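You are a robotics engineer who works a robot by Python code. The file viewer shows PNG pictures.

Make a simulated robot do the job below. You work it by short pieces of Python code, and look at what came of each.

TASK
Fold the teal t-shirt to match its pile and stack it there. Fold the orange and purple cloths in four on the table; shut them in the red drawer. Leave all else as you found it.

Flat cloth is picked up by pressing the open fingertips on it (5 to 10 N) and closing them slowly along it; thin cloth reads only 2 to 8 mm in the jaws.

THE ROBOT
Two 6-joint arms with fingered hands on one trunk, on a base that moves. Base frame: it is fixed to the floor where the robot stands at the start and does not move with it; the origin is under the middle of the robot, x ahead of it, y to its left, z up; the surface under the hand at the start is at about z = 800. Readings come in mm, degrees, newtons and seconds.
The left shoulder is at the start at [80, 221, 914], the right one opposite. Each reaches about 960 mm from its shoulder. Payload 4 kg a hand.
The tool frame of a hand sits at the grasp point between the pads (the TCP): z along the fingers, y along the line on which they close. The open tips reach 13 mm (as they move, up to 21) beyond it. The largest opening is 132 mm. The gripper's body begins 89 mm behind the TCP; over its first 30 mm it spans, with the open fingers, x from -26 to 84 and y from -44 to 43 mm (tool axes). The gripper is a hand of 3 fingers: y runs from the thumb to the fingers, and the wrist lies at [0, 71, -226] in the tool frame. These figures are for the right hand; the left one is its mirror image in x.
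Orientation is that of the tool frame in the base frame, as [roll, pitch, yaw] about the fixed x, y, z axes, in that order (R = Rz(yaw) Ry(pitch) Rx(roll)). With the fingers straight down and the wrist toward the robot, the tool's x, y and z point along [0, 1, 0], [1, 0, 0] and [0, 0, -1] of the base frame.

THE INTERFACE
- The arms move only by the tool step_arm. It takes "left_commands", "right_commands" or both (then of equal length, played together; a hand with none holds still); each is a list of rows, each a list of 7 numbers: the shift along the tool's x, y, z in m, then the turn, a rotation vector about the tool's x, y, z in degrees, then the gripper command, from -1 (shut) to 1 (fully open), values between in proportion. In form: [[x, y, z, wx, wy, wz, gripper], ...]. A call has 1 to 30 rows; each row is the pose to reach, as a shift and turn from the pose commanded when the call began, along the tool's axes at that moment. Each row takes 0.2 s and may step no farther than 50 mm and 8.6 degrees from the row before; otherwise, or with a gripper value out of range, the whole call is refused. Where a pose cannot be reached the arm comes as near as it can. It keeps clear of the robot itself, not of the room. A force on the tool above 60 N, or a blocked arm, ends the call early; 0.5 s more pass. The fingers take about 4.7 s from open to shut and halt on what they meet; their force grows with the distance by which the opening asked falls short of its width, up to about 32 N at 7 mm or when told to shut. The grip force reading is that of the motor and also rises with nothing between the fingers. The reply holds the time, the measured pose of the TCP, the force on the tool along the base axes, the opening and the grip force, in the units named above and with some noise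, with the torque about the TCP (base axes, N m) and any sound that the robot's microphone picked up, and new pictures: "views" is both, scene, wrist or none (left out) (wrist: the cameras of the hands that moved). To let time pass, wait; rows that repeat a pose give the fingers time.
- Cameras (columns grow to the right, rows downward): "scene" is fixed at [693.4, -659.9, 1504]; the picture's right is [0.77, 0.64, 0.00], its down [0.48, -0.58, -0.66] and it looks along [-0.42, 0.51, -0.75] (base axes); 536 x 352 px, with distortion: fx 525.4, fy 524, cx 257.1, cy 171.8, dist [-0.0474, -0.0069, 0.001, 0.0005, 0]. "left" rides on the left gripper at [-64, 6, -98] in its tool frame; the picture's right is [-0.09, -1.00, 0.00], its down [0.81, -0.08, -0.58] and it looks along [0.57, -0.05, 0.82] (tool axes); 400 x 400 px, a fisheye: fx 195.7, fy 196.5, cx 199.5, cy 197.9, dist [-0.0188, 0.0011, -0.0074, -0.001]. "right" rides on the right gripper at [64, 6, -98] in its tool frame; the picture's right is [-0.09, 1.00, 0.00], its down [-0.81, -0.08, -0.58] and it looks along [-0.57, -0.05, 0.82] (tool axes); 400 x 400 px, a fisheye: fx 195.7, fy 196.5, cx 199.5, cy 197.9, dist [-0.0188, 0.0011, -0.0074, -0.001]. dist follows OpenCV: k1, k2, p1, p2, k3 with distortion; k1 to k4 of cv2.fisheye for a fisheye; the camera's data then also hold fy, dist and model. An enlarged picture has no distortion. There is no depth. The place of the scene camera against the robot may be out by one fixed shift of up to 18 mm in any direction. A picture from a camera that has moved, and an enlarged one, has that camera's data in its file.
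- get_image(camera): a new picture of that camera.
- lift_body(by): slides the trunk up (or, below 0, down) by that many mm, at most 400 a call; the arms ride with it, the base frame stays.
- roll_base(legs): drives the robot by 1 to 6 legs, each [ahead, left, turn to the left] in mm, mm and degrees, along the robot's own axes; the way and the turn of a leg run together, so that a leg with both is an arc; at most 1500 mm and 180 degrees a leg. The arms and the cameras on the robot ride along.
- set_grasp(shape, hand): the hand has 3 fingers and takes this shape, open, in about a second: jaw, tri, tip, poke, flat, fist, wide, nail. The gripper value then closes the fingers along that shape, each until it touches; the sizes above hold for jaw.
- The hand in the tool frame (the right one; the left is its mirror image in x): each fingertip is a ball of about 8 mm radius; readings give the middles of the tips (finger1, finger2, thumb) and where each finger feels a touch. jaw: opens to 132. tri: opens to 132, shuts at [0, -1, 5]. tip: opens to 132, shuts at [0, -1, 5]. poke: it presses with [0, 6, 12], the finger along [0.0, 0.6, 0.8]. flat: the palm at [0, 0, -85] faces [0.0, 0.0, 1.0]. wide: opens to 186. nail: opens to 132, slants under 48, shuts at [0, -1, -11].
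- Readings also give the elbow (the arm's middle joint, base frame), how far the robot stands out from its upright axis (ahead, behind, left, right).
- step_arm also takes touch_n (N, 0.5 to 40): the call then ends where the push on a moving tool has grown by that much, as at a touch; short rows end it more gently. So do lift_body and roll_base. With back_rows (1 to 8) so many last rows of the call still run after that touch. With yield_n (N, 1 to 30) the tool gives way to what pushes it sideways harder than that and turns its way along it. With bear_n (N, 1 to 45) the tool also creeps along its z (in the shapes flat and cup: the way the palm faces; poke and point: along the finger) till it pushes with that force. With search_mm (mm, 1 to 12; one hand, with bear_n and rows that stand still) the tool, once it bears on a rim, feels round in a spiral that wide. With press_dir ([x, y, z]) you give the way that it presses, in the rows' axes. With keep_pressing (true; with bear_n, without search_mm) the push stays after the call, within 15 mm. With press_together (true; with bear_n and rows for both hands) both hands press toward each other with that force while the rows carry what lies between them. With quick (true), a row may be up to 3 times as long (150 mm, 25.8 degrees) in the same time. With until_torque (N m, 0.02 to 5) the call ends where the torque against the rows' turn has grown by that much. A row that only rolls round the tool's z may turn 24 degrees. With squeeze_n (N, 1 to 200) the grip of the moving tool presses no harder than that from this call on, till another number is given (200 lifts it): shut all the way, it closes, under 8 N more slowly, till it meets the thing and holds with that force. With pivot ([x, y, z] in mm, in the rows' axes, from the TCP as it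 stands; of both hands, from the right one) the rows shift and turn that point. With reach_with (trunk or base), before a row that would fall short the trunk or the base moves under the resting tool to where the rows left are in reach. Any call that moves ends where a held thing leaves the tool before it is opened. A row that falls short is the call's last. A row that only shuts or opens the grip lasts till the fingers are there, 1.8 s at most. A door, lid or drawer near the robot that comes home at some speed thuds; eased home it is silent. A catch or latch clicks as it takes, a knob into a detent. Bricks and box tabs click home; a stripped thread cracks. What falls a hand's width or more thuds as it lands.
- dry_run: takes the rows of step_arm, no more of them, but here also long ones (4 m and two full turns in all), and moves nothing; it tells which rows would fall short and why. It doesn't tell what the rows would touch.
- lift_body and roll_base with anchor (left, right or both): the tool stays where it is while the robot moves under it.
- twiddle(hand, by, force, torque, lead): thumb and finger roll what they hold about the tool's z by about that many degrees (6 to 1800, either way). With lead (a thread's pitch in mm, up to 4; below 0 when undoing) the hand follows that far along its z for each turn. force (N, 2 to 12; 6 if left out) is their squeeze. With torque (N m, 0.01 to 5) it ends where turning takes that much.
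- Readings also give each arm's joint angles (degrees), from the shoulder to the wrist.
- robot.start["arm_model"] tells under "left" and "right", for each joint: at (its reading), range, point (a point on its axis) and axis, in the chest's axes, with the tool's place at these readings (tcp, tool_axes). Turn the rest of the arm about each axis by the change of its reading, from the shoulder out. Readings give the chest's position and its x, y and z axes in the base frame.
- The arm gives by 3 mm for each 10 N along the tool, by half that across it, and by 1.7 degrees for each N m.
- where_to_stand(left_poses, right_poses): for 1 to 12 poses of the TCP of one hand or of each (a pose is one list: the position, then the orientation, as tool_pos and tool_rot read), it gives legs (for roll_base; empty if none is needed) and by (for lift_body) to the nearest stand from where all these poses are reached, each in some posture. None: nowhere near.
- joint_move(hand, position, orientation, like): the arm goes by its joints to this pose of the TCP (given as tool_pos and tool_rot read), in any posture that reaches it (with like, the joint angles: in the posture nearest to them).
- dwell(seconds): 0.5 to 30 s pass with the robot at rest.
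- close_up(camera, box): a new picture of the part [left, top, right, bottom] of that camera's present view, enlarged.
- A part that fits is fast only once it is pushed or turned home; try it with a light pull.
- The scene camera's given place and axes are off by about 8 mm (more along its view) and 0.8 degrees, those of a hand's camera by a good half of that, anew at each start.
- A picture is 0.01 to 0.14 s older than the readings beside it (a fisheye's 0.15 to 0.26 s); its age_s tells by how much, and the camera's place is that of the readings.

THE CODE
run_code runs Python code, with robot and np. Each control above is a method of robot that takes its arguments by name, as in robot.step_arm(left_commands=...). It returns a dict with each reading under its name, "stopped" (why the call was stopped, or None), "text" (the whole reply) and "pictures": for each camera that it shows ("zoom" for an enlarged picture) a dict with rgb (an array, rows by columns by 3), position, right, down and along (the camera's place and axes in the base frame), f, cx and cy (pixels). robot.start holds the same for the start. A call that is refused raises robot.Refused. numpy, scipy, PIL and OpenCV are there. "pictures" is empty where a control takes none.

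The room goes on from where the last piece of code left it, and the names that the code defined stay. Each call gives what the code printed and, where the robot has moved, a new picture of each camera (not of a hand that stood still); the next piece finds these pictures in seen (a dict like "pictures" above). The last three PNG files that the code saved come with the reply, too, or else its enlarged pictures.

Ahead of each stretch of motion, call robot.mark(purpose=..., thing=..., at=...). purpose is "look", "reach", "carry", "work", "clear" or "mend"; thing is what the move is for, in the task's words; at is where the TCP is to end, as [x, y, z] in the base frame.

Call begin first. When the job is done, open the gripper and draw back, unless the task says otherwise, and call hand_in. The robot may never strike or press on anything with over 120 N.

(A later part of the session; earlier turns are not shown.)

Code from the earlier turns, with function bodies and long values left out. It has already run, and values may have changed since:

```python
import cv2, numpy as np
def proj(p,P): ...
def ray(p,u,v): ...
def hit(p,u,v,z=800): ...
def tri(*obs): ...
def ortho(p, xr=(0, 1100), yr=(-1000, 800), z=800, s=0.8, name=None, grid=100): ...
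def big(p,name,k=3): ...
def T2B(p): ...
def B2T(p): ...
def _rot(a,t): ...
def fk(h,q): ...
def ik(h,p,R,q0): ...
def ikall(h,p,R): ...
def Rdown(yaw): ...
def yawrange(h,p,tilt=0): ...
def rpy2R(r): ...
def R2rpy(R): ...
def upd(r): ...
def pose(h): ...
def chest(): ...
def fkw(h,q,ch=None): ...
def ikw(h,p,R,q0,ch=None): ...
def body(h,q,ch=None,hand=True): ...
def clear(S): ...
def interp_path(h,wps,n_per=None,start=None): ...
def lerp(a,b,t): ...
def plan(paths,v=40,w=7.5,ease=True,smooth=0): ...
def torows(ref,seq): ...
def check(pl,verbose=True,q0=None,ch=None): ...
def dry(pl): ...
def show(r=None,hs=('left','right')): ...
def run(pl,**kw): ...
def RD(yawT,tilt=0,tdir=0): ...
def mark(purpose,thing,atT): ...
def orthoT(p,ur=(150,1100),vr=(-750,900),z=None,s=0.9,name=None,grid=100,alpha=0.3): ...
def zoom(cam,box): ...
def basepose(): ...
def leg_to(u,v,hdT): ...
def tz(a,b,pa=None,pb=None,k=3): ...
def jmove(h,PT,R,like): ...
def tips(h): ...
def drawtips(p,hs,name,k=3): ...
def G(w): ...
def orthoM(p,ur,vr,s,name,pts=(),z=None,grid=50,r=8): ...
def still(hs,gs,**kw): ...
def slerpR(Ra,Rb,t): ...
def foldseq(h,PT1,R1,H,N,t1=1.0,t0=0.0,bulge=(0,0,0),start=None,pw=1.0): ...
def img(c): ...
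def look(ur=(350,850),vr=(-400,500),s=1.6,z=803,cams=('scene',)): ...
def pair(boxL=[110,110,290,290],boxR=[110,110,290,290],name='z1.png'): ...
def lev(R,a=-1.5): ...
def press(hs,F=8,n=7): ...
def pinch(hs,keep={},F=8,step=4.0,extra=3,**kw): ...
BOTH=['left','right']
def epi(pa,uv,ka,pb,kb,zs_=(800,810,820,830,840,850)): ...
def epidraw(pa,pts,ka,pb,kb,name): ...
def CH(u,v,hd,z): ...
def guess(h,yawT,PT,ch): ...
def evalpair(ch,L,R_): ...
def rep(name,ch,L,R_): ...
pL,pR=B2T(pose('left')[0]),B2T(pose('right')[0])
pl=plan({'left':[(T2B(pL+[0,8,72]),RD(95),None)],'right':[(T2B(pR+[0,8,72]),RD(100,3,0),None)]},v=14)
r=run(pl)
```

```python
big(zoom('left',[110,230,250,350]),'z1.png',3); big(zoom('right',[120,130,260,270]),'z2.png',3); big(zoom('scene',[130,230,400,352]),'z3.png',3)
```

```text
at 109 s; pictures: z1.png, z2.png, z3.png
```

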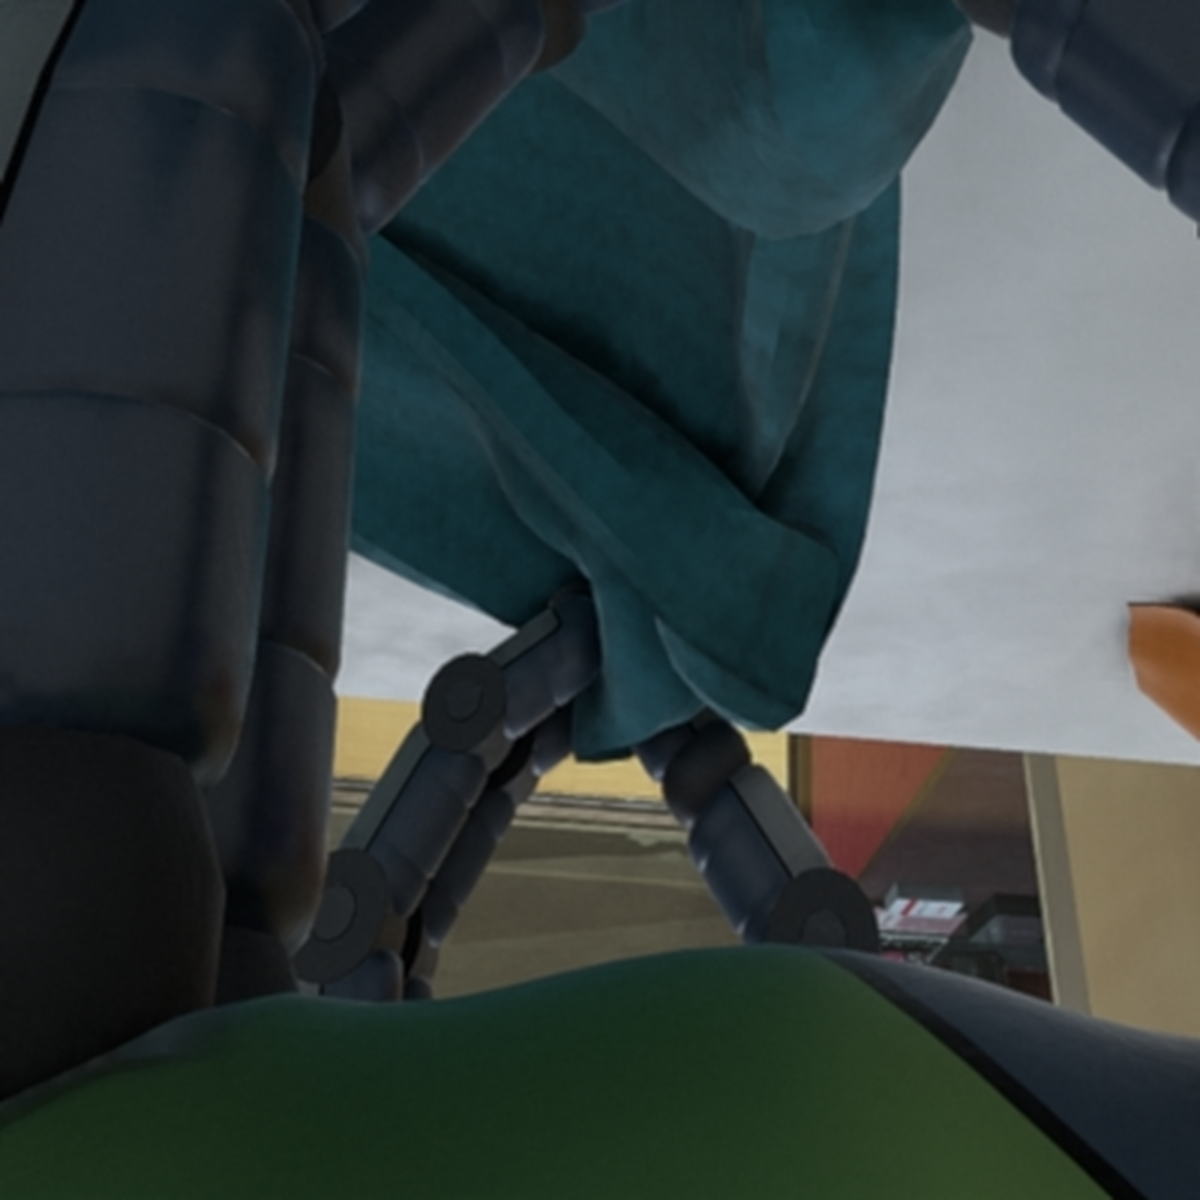

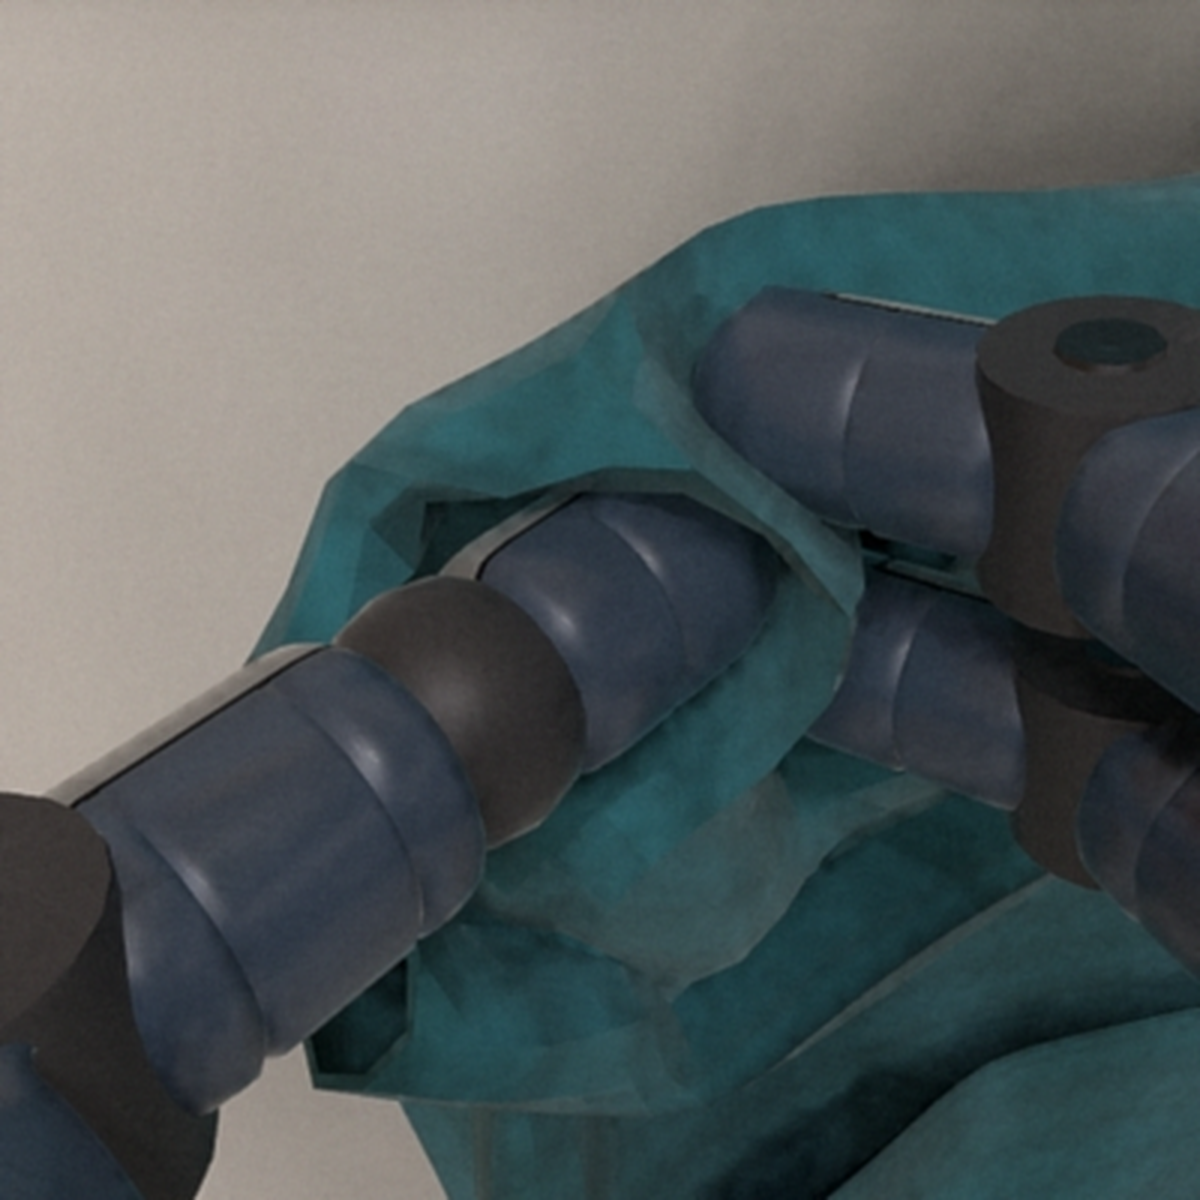

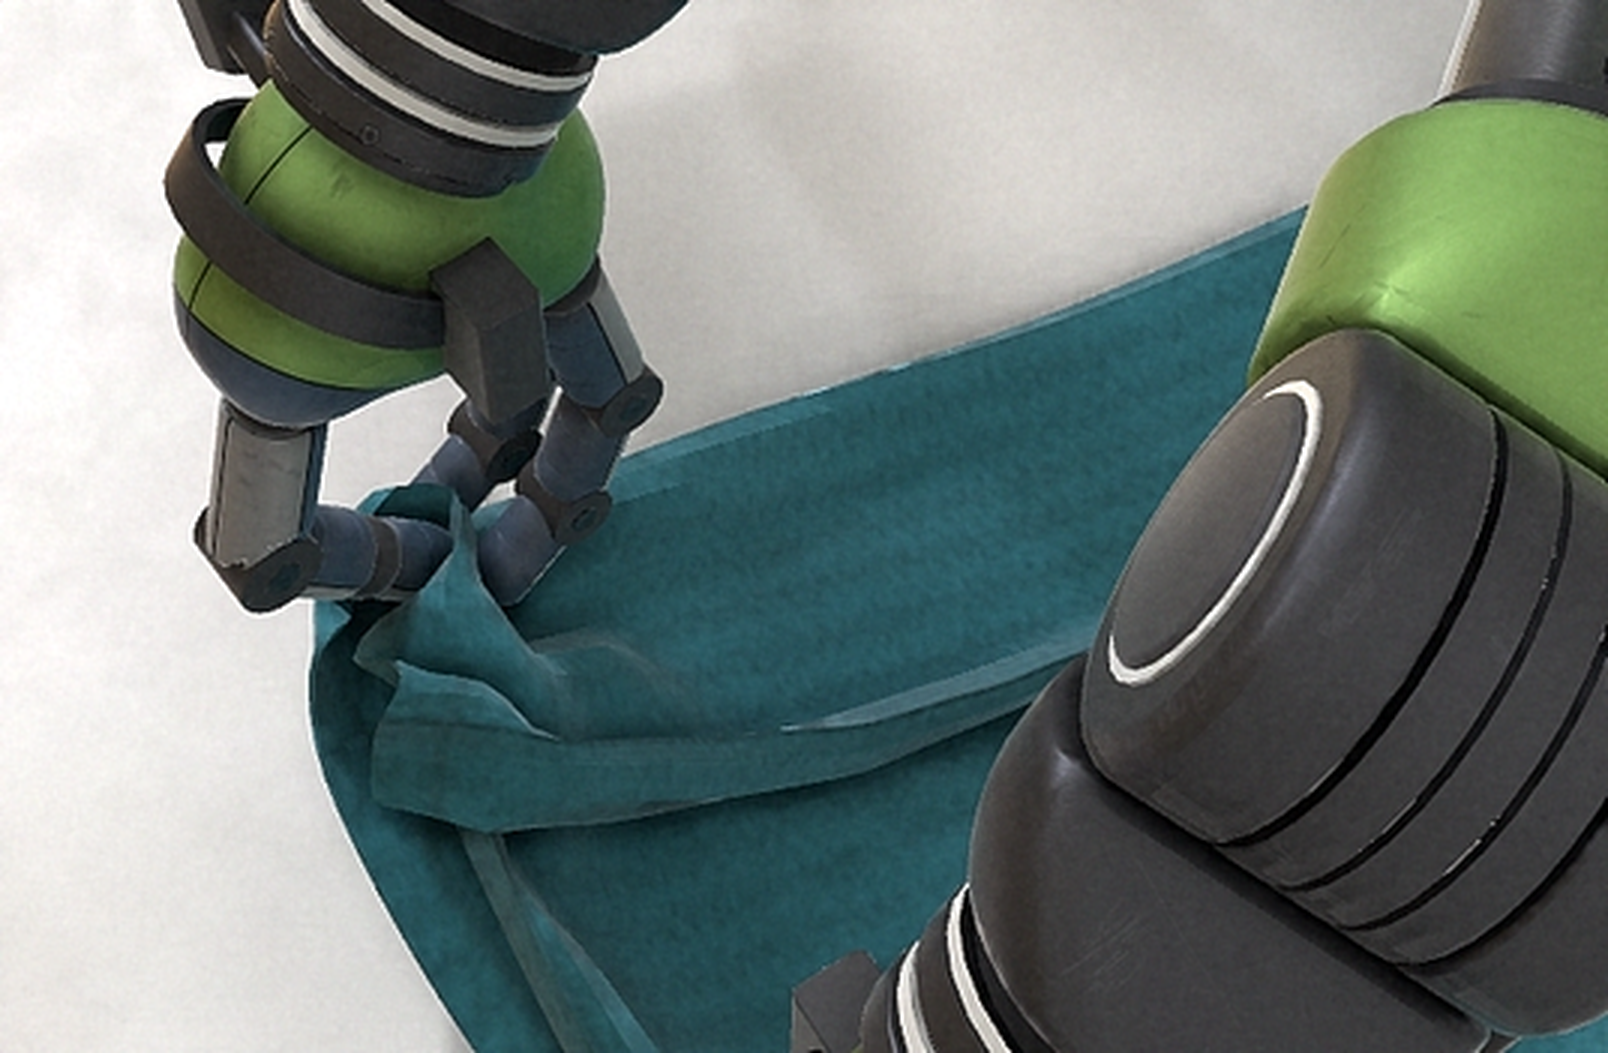

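```python
mark('work','teal t-shirt',[538,-228,1075])
pl=plan({'left':[(T2B([765,-228,1075]),RD(98,5,0),None)],'right':[(T2B([538,-228,1075]),RD(110,14,5),None)]},v=20); check(pl)
r=run(pl); show(r)
look()
```

```text
left rows 11 ikerr 0.0 jump 4 clear {'table': 166, 'wallL': 508, 'wallR': 377, 'wallB': 206} 
   qmin [-26.  37.  57.  16. -85. 141.] qmax [-25.  41.  82.  24. -63. 152.] end [-26.  41.  82.  16. -85. 152.]
right rows 11 ikerr 0.0 jump 3 clear {'table': 161, 'wallL': 853, 'wallR': 374, 'wallB': 472} 
   qmin [ -14.   -4.  116.  -36. -107. -137.] qmax [ -13.    3.  142.  -30.  -92. -118.] end [ -13.    3.  142.  -30. -107. -137.]
   arm-arm 66
left T [ 764.2 -228.5 1074.8] yaw 98 z [   9.    0. -100.] F [-2.3  2.8 -0.3] w 12.3 gf 31.7 q [-26.  41.  83.  16. -86. 152.]
right T [ 537.1 -227.8 1074.6] yaw 109 z [ 24.   2. -97.] F [1.4 0.4 0. ] w 8.6 gf 31.5 q [ -13.    3.  143.  -31. -107. -137.]
t 112.1 chestT [ 206.7  128.4 1400.1] base [241.3, 39.1, -48.4]
at 112 s; pictures: scene, right, left, o1.png
```

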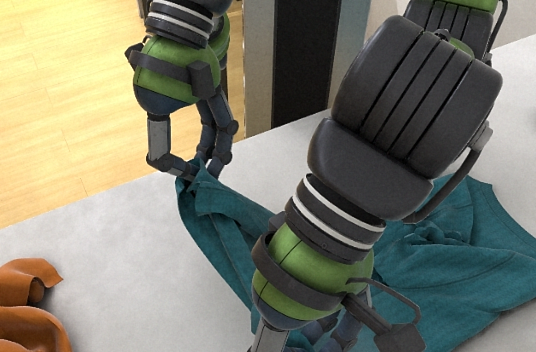

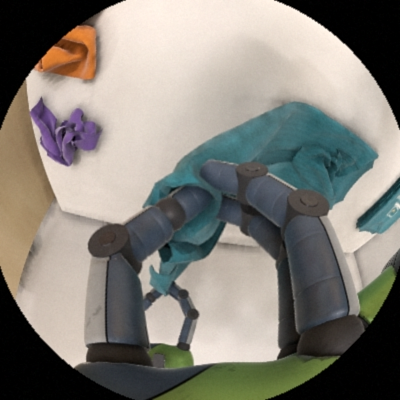

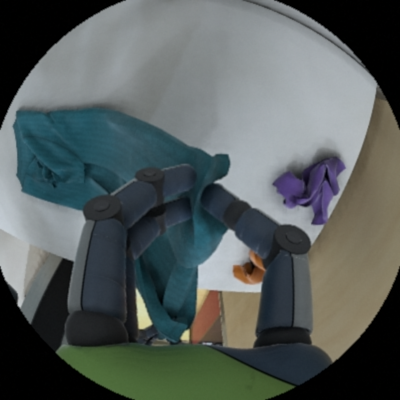

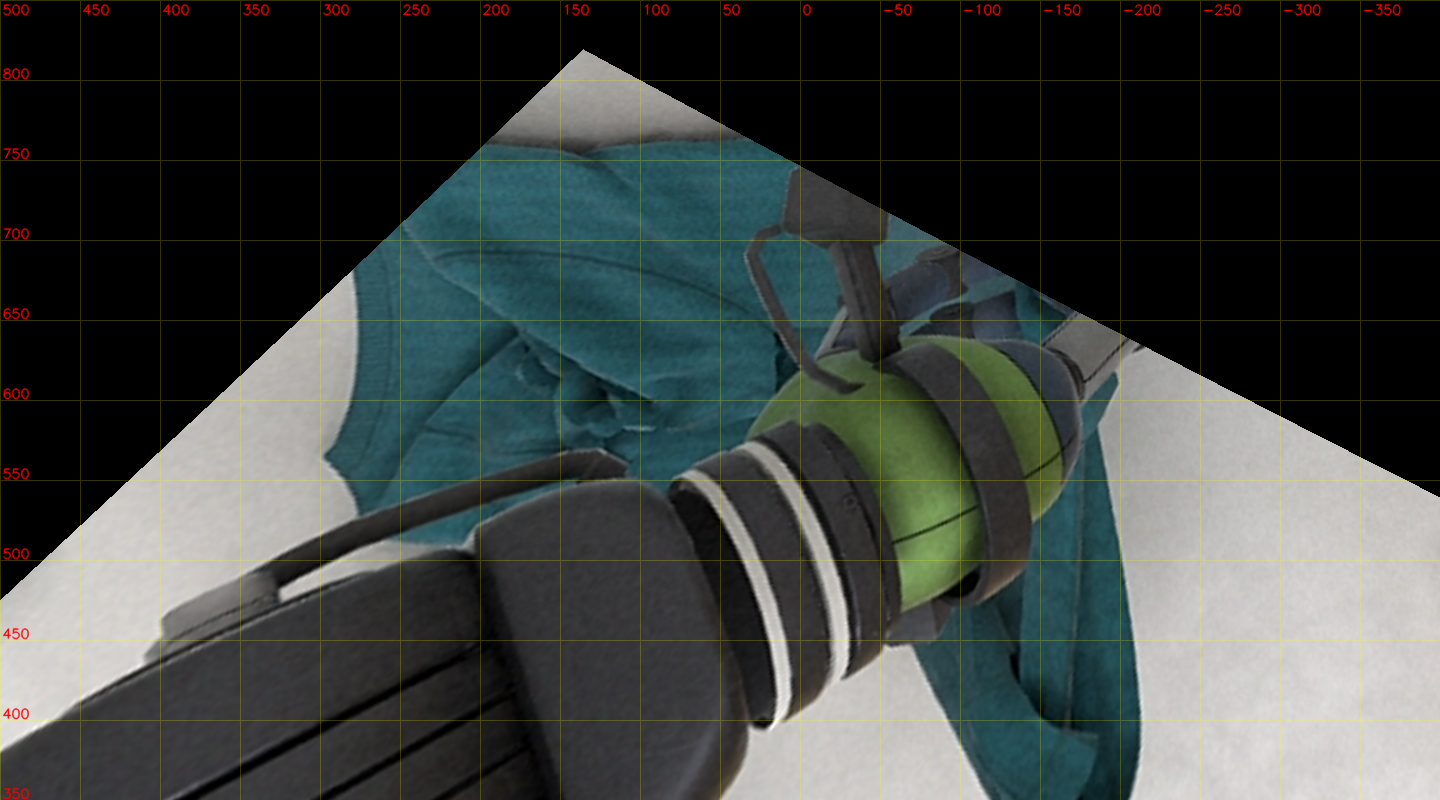

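```python
mark('work','teal t-shirt',[538,0,1075])
r=upd(robot.roll_base(legs=[leg_to(207,358,-25.4)])); show(r); print(basepose())
look()
orthoT(img('left'),ur=(450,900),vr=(-250,450),s=1.6,name='o2.png',grid=50,z=804)
orthoT(img('right'),ur=(450,900),vr=(-250,450),s=1.6,name='o3.png',grid=50,z=804)
```

```text
left T [ 763.4   -2.6 1074.7] yaw 98 z [   9.    0. -100.] F [-2.4  2.3 -0.5] w 12.3 gf 31.9 q [-26.  41.  83.  16. -86. 152.]
right T [ 536.3   -2.4 1074.3] yaw 109 z [ 24.   2. -97.] F [ 1.  -0.4  0.8] w 8.6 gf 32.0 q [ -13.    3.  143.  -31. -107. -137.]
t 115.1 chestT [ 204.9  353.  1400.1] base [323.2, 249.4, -48.2]
(array([200.1, 355.9]), -25.200000000000003)
at 116 s; pictures: scene, right, left, o1.png, o2.png, o3.png
```

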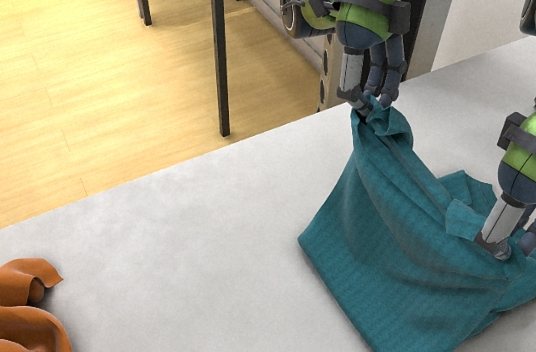

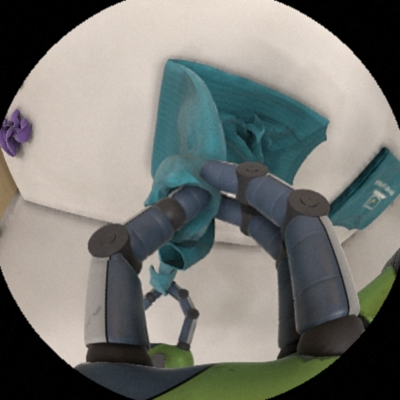

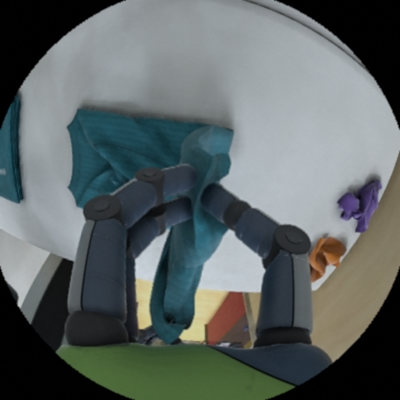

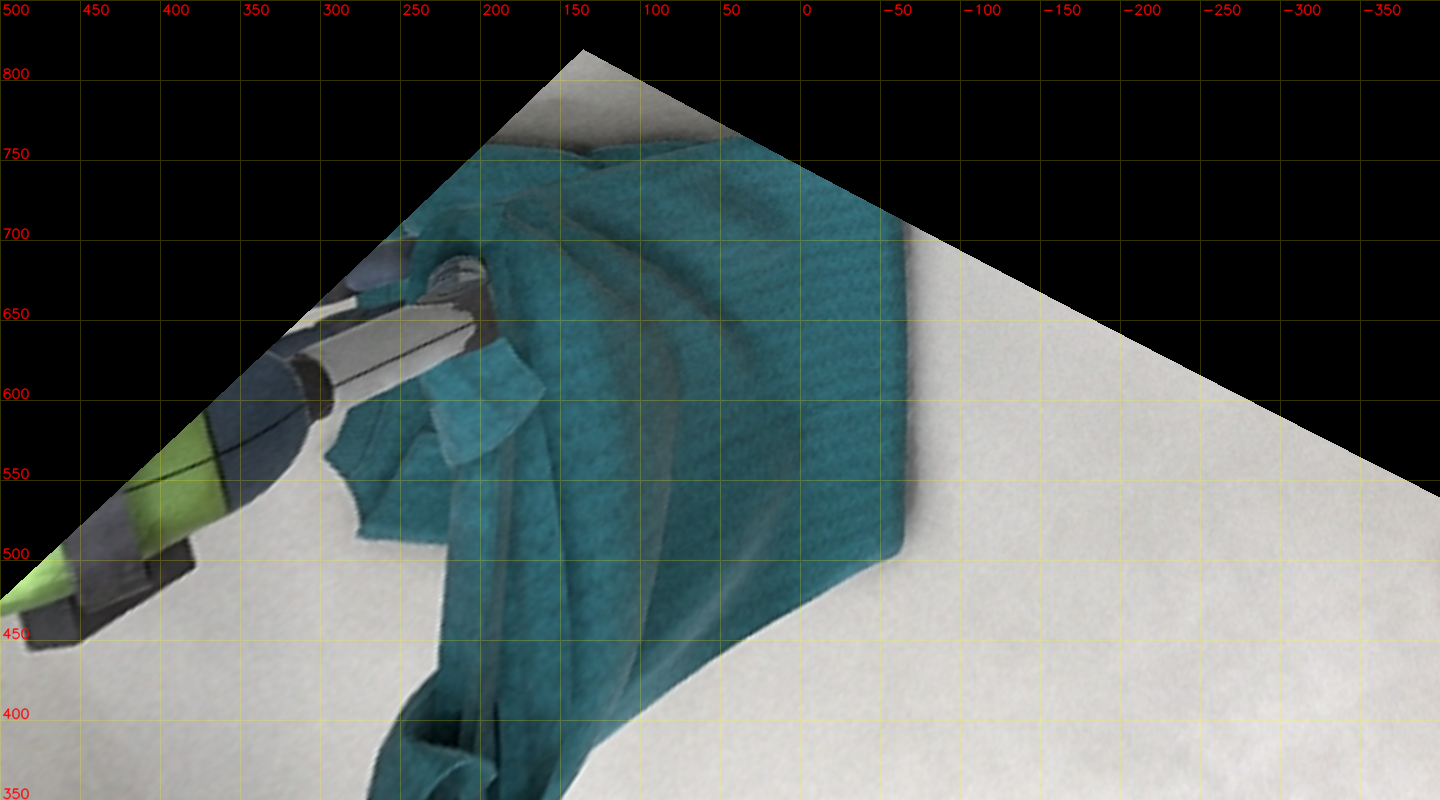

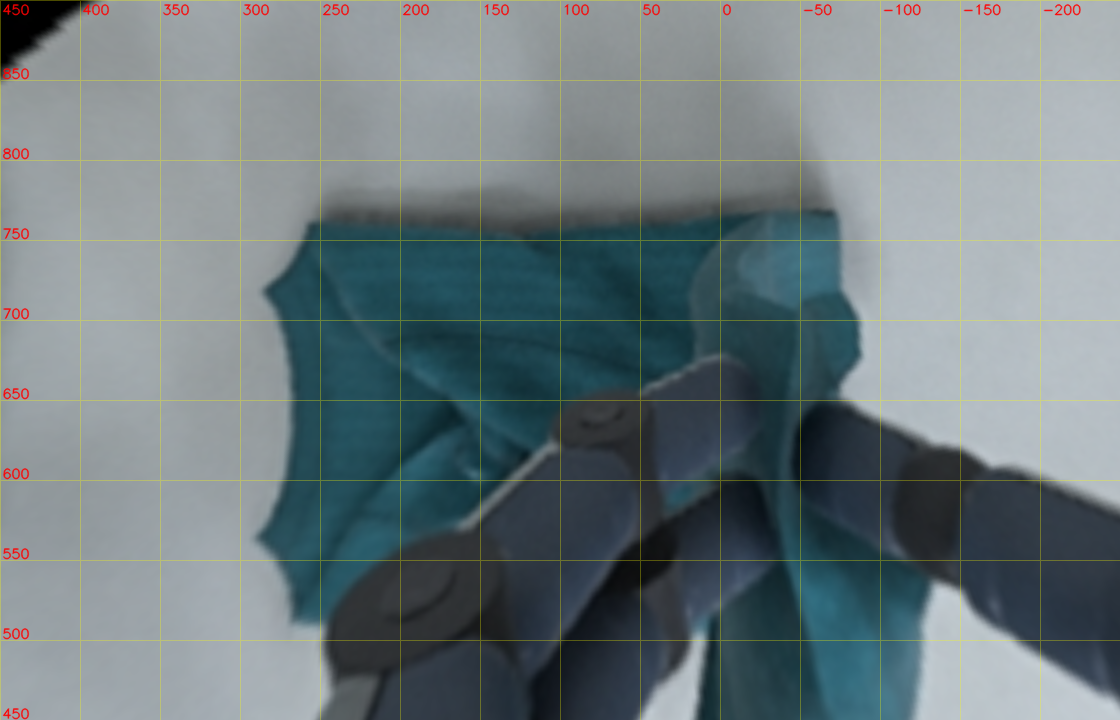

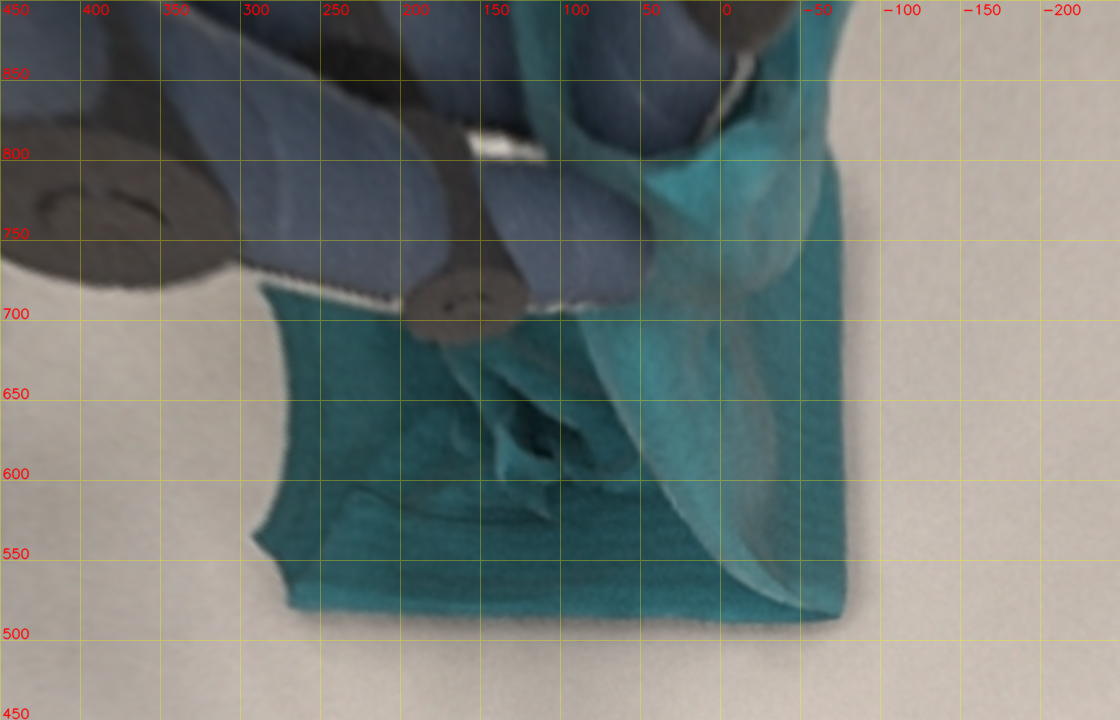

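```python
mark('work','teal t-shirt',[530,200,845])
pl=plan({'left':[(T2B([755,200,848]),RD(86,0,0),None)],'right':[(T2B([528,200,848]),RD(110,8,15),None)]},v=22); check(pl)
r=run(pl); show(r)
def look3(ur=(450,900),vr=(-200,400),s=1.6,z=806):
    look(ur=ur,vr=vr,s=s,z=z,cams=('scene','left','right'))
look3()
```

```text
left rows 16 ikerr 0.0 jump 3 clear {'table': 122, 'wallL': 257, 'wallR': 618, 'wallB': 212} 
   qmin [-26.  13.  83.  17. -85. 119.] qmax [ -7.  40.  91.  35. -81. 151.] end [ -7.  13.  88.  35. -81. 119.]
right rows 16 ikerr 0.0 jump 3 clear {'table': 115, 'wallL': 491, 'wallR': 616, 'wallB': 498} 
   qmin [ -50.  -10.  113.  -42. -106. -136.] qmax [-14.   2. 142. -31. -98. -90.] end [-50.  -8. 113. -42. -98. -90.]
   arm-arm 50
left T [754.9 201.4 848.2] yaw 86 z [   0.   -0. -100.] F [-1.5  2.5 -0.4] w 12.3 gf 32.4 q [ -7.  13.  89.  35. -81. 120.]
right T [528.  201.2 848.2] yaw 110 z [ 14.   3. -99.] F [ 0.8 -0.5  0.8] w 8.6 gf 32.0 q [-51.  -9. 113. -42. -98. -90.]
t 119.4 chestT [ 204.2  355.2 1400.1] base [323.2, 249.4, -48.2]
at 122 s; pictures: scene, right, left, o1.png, o2.png, o3.png
```

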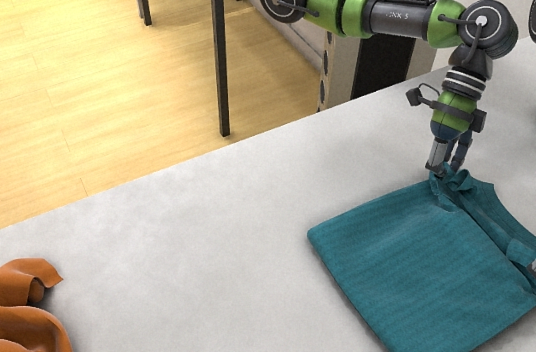

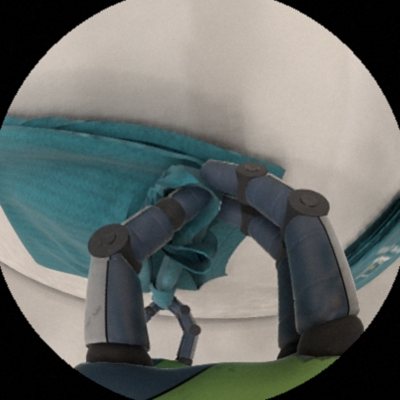

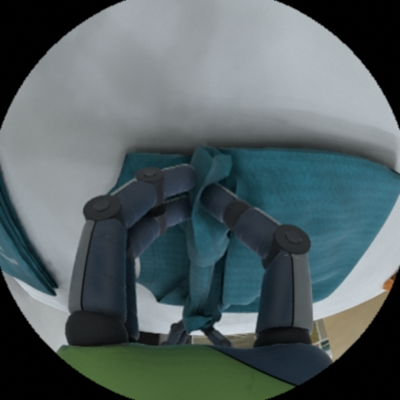

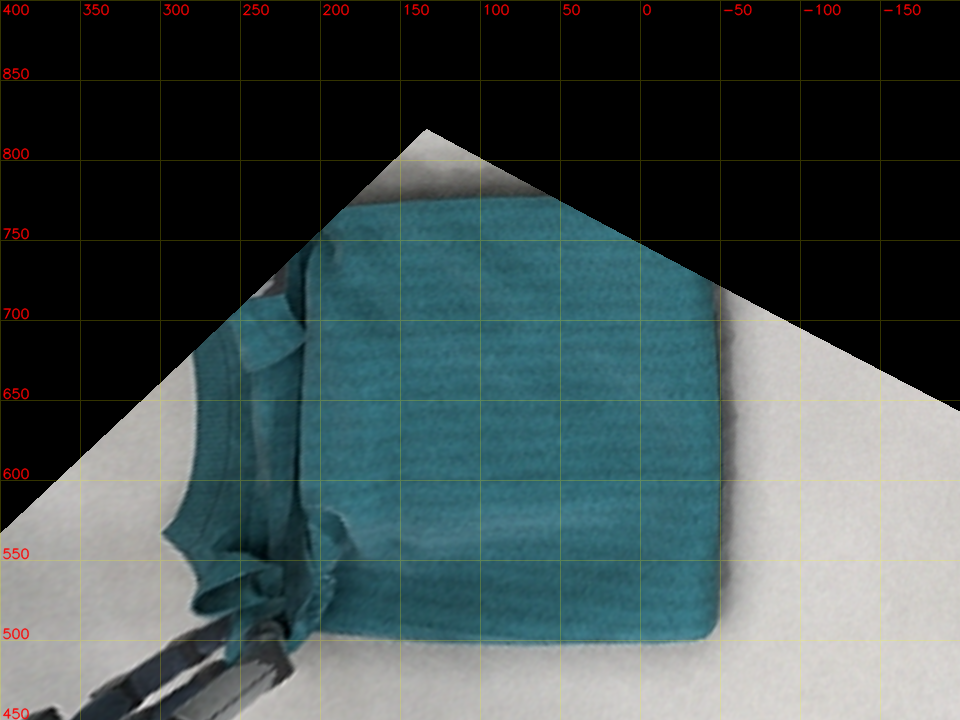

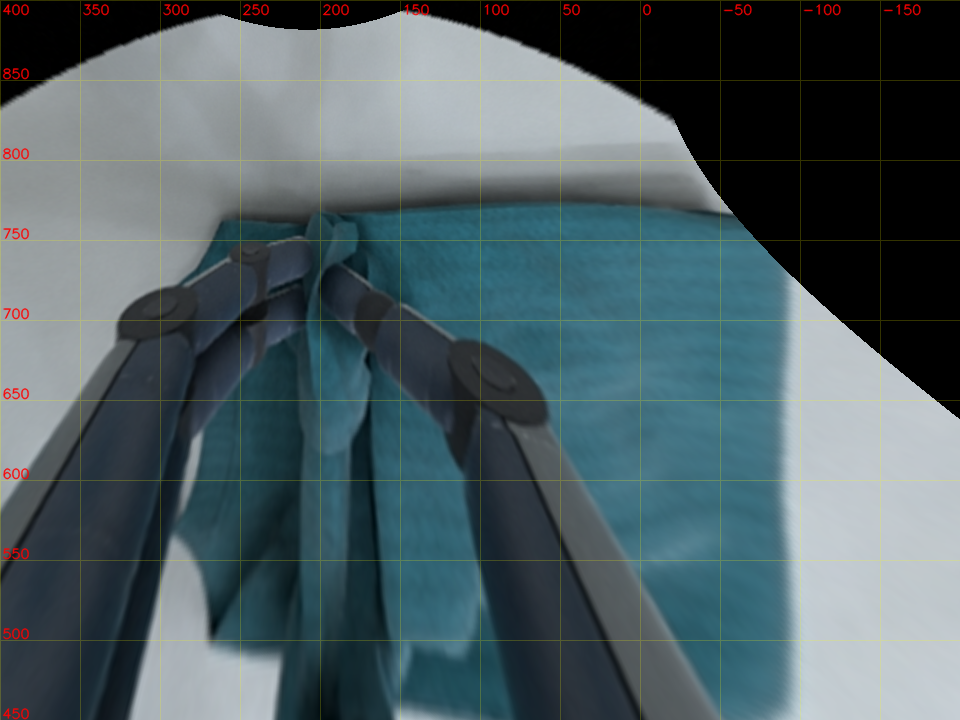

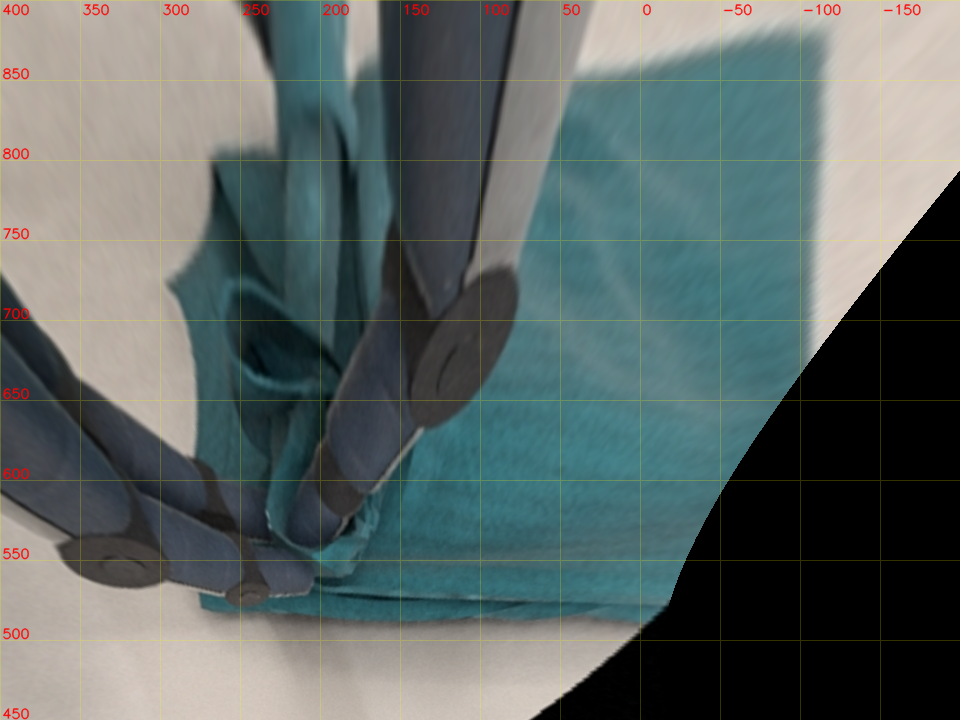

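```python
mark('work','teal t-shirt',[528,222,835])
pl=plan({'left':[(T2B([755,207,832]),RD(86),-1)],'right':[(T2B([528,208,830]),RD(110,8,15),-1)]},v=8,ease=False)
a={'left':(T2B([756,225,833]),RD(86),G(38)),'right':(T2B([522,225,831]),RD(110,8,15),G(38))}
for h in pl:
    s=pl[h][-1]; pl[h]+=[lerp(s,a[h],t) for t in np.linspace(0,1,8)[1:]]+[a[h]]
check(pl)
r=run(pl); show(r)
big(zoom('scene',[380,140,536,330]),'z2.png',2); pair([90,90,310,310],[90,90,310,310])
```

```text
left rows 11 ikerr 0.0 jump 1 clear {'table': 107, 'wallL': 253, 'wallR': 818, 'wallB': 211} 
   qmin [ -7.  11.  86.  35. -81. 116.] qmax [ -5.  13.  88.  36. -80. 119.] end [ -5.  11.  88.  36. -81. 116.]
right rows 11 ikerr 0.0 jump 1 clear {'table': 97, 'wallL': 466, 'wallR': 711, 'wallB': 498} 
   qmin [-54.  -8. 109. -42. -99. -89.] qmax [-51.  -8. 112. -41. -96. -85.] end [-54.  -8. 109. -42. -99. -85.]
   arm-arm 41
left T [756.1 224.8 833.2] yaw 86 z [   0.   -0. -100.] F [-2.2  2.2 -0.5] w 37.4 gf 0.2 q [ -5.  11.  89.  36. -81. 116.]
right T [522.  225.2 831.2] yaw 110 z [ 13.   4. -99.] F [ 0.5 -0.5  0.8] w 37.0 gf 0.0 q [-55.  -8. 109. -42. -99. -85.]
t 125.8 chestT [ 204.3  355.6 1400.1] base [323.2, 249.4, -48.2]
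at 128 s; pictures: scene, right, left, z2.png, z1.png
```

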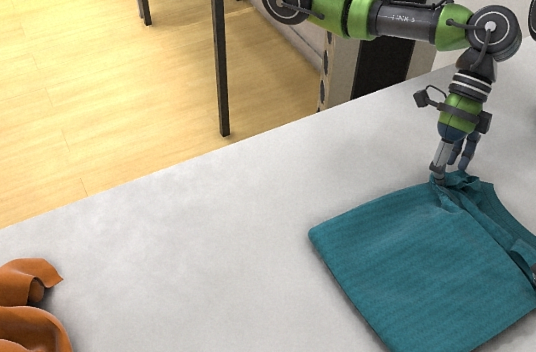

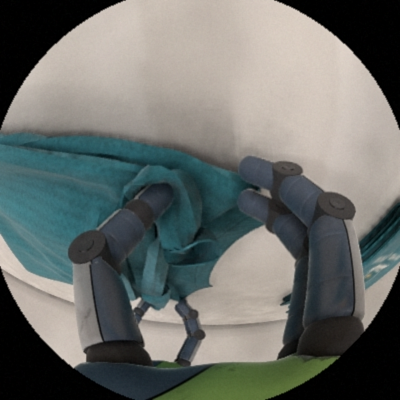

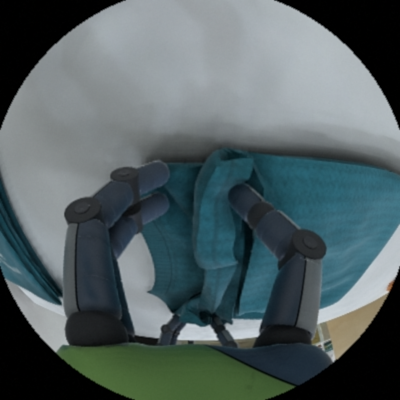

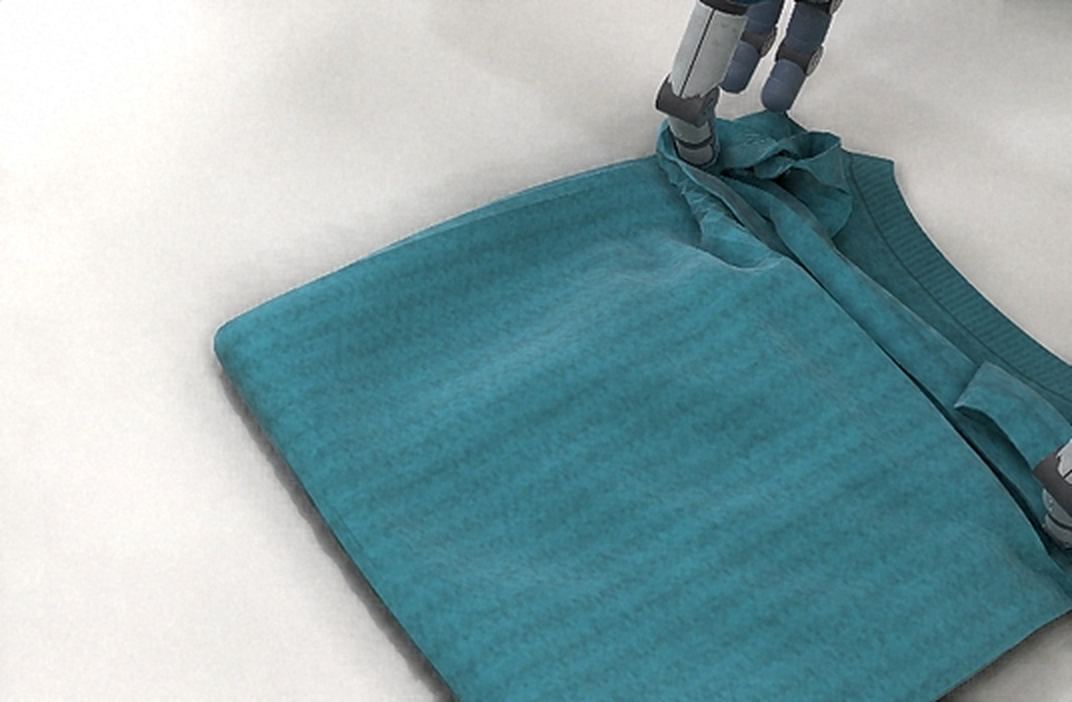

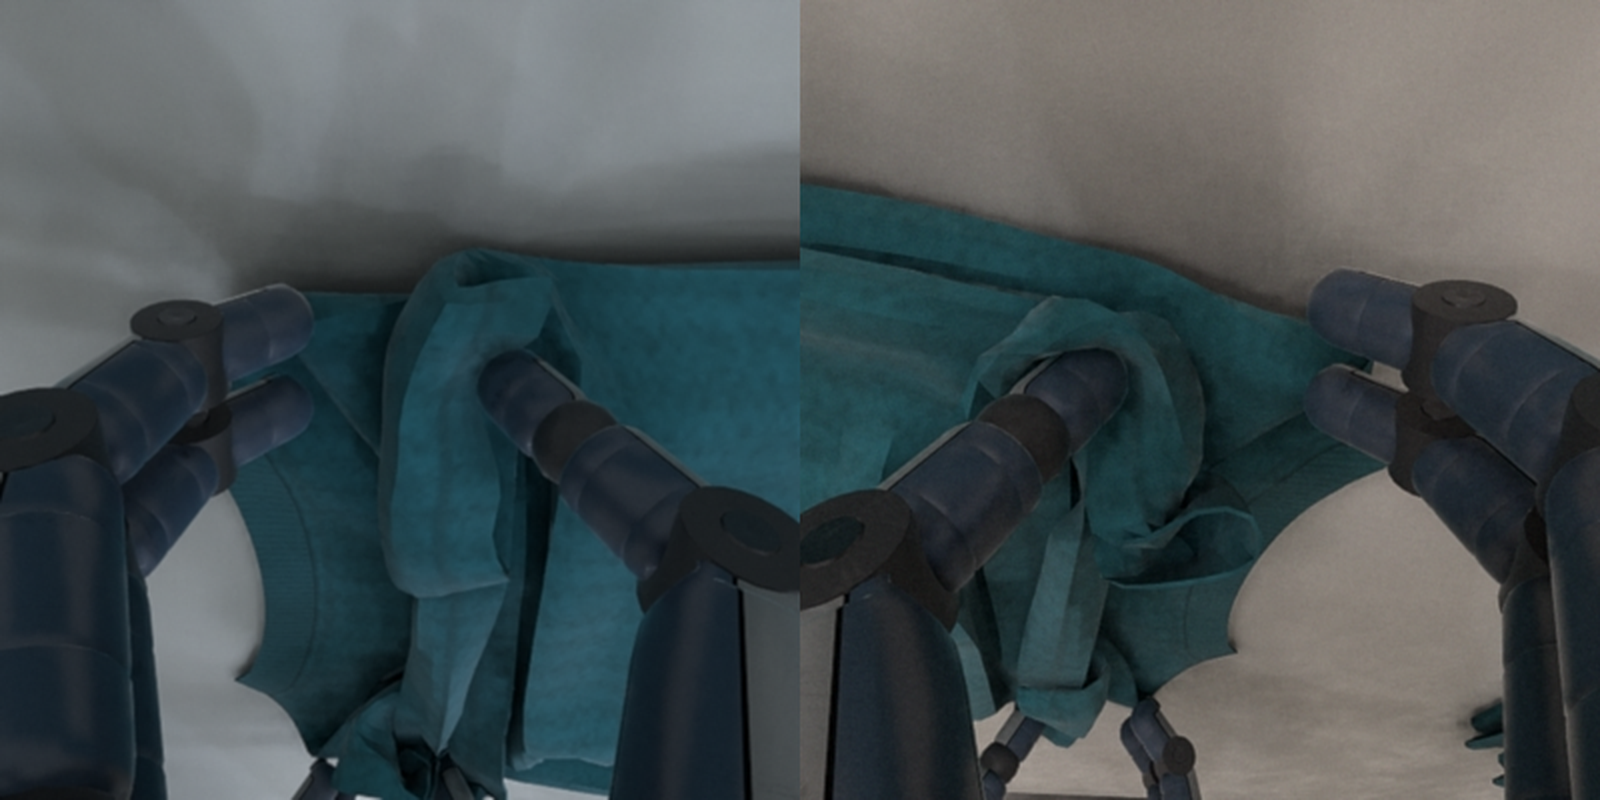

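```python
mark('clear','teal t-shirt',[520,262,880])
pl=plan({'left':[(T2B([757,252,836]),None,None),(T2B([758,280,845]),None,None),(T2B([752,275,885]),None,G(56))],
         'right':[(T2B([520,240,838]),None,None),(T2B([520,258,853]),None,None),(T2B([526,262,885]),None,G(56))]},v=12,smooth=1); check(pl)
r=run(pl); show(r)
big(zoom('scene',[380,140,536,330]),'z2.png',2); pair([60,70,300,310],[100,70,340,310]); look()
```

```text
left rows 10 ikerr 0.0 jump 2 clear {'table': 108, 'wallL': 249, 'wallR': 846, 'wallB': 210} 
   qmin [ -4.   8.  89.  36. -92. 113.] qmax [  1.  11. 101.  37. -82. 117.] end [  1.   8. 101.  37. -92. 117.]
right rows 10 ikerr 0.0 jump 1 clear {'table': 100, 'wallL': 429, 'wallR': 714, 'wallB': 500} 
   qmin [ -59.   -8.  109.  -44. -109.  -88.] qmax [-55.  -3. 113. -42. -99. -85.] end [ -59.   -3.  113.  -44. -109.  -88.]
   arm-arm 41
left T [752.4 274.5 884.5] yaw 86 z [   0.   -0. -100.] F [-0.8  2.6 -1.1] w 55.0 gf 0.2 q [  1.   8. 101.  37. -92. 118.]
right T [525.8 262.2 884.6] yaw 110 z [ 13.   4. -99.] F [ 0.8 -0.   0.7] w 54.8 gf 0.2 q [ -60.   -3.  114.  -44. -109.  -88.]
t 131.5 chestT [ 204.4  355.9 1400.1] base [323.2, 249.4, -48.2]
at 132 s; pictures: scene, right, left, z2.png, z1.png, o1.png
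```

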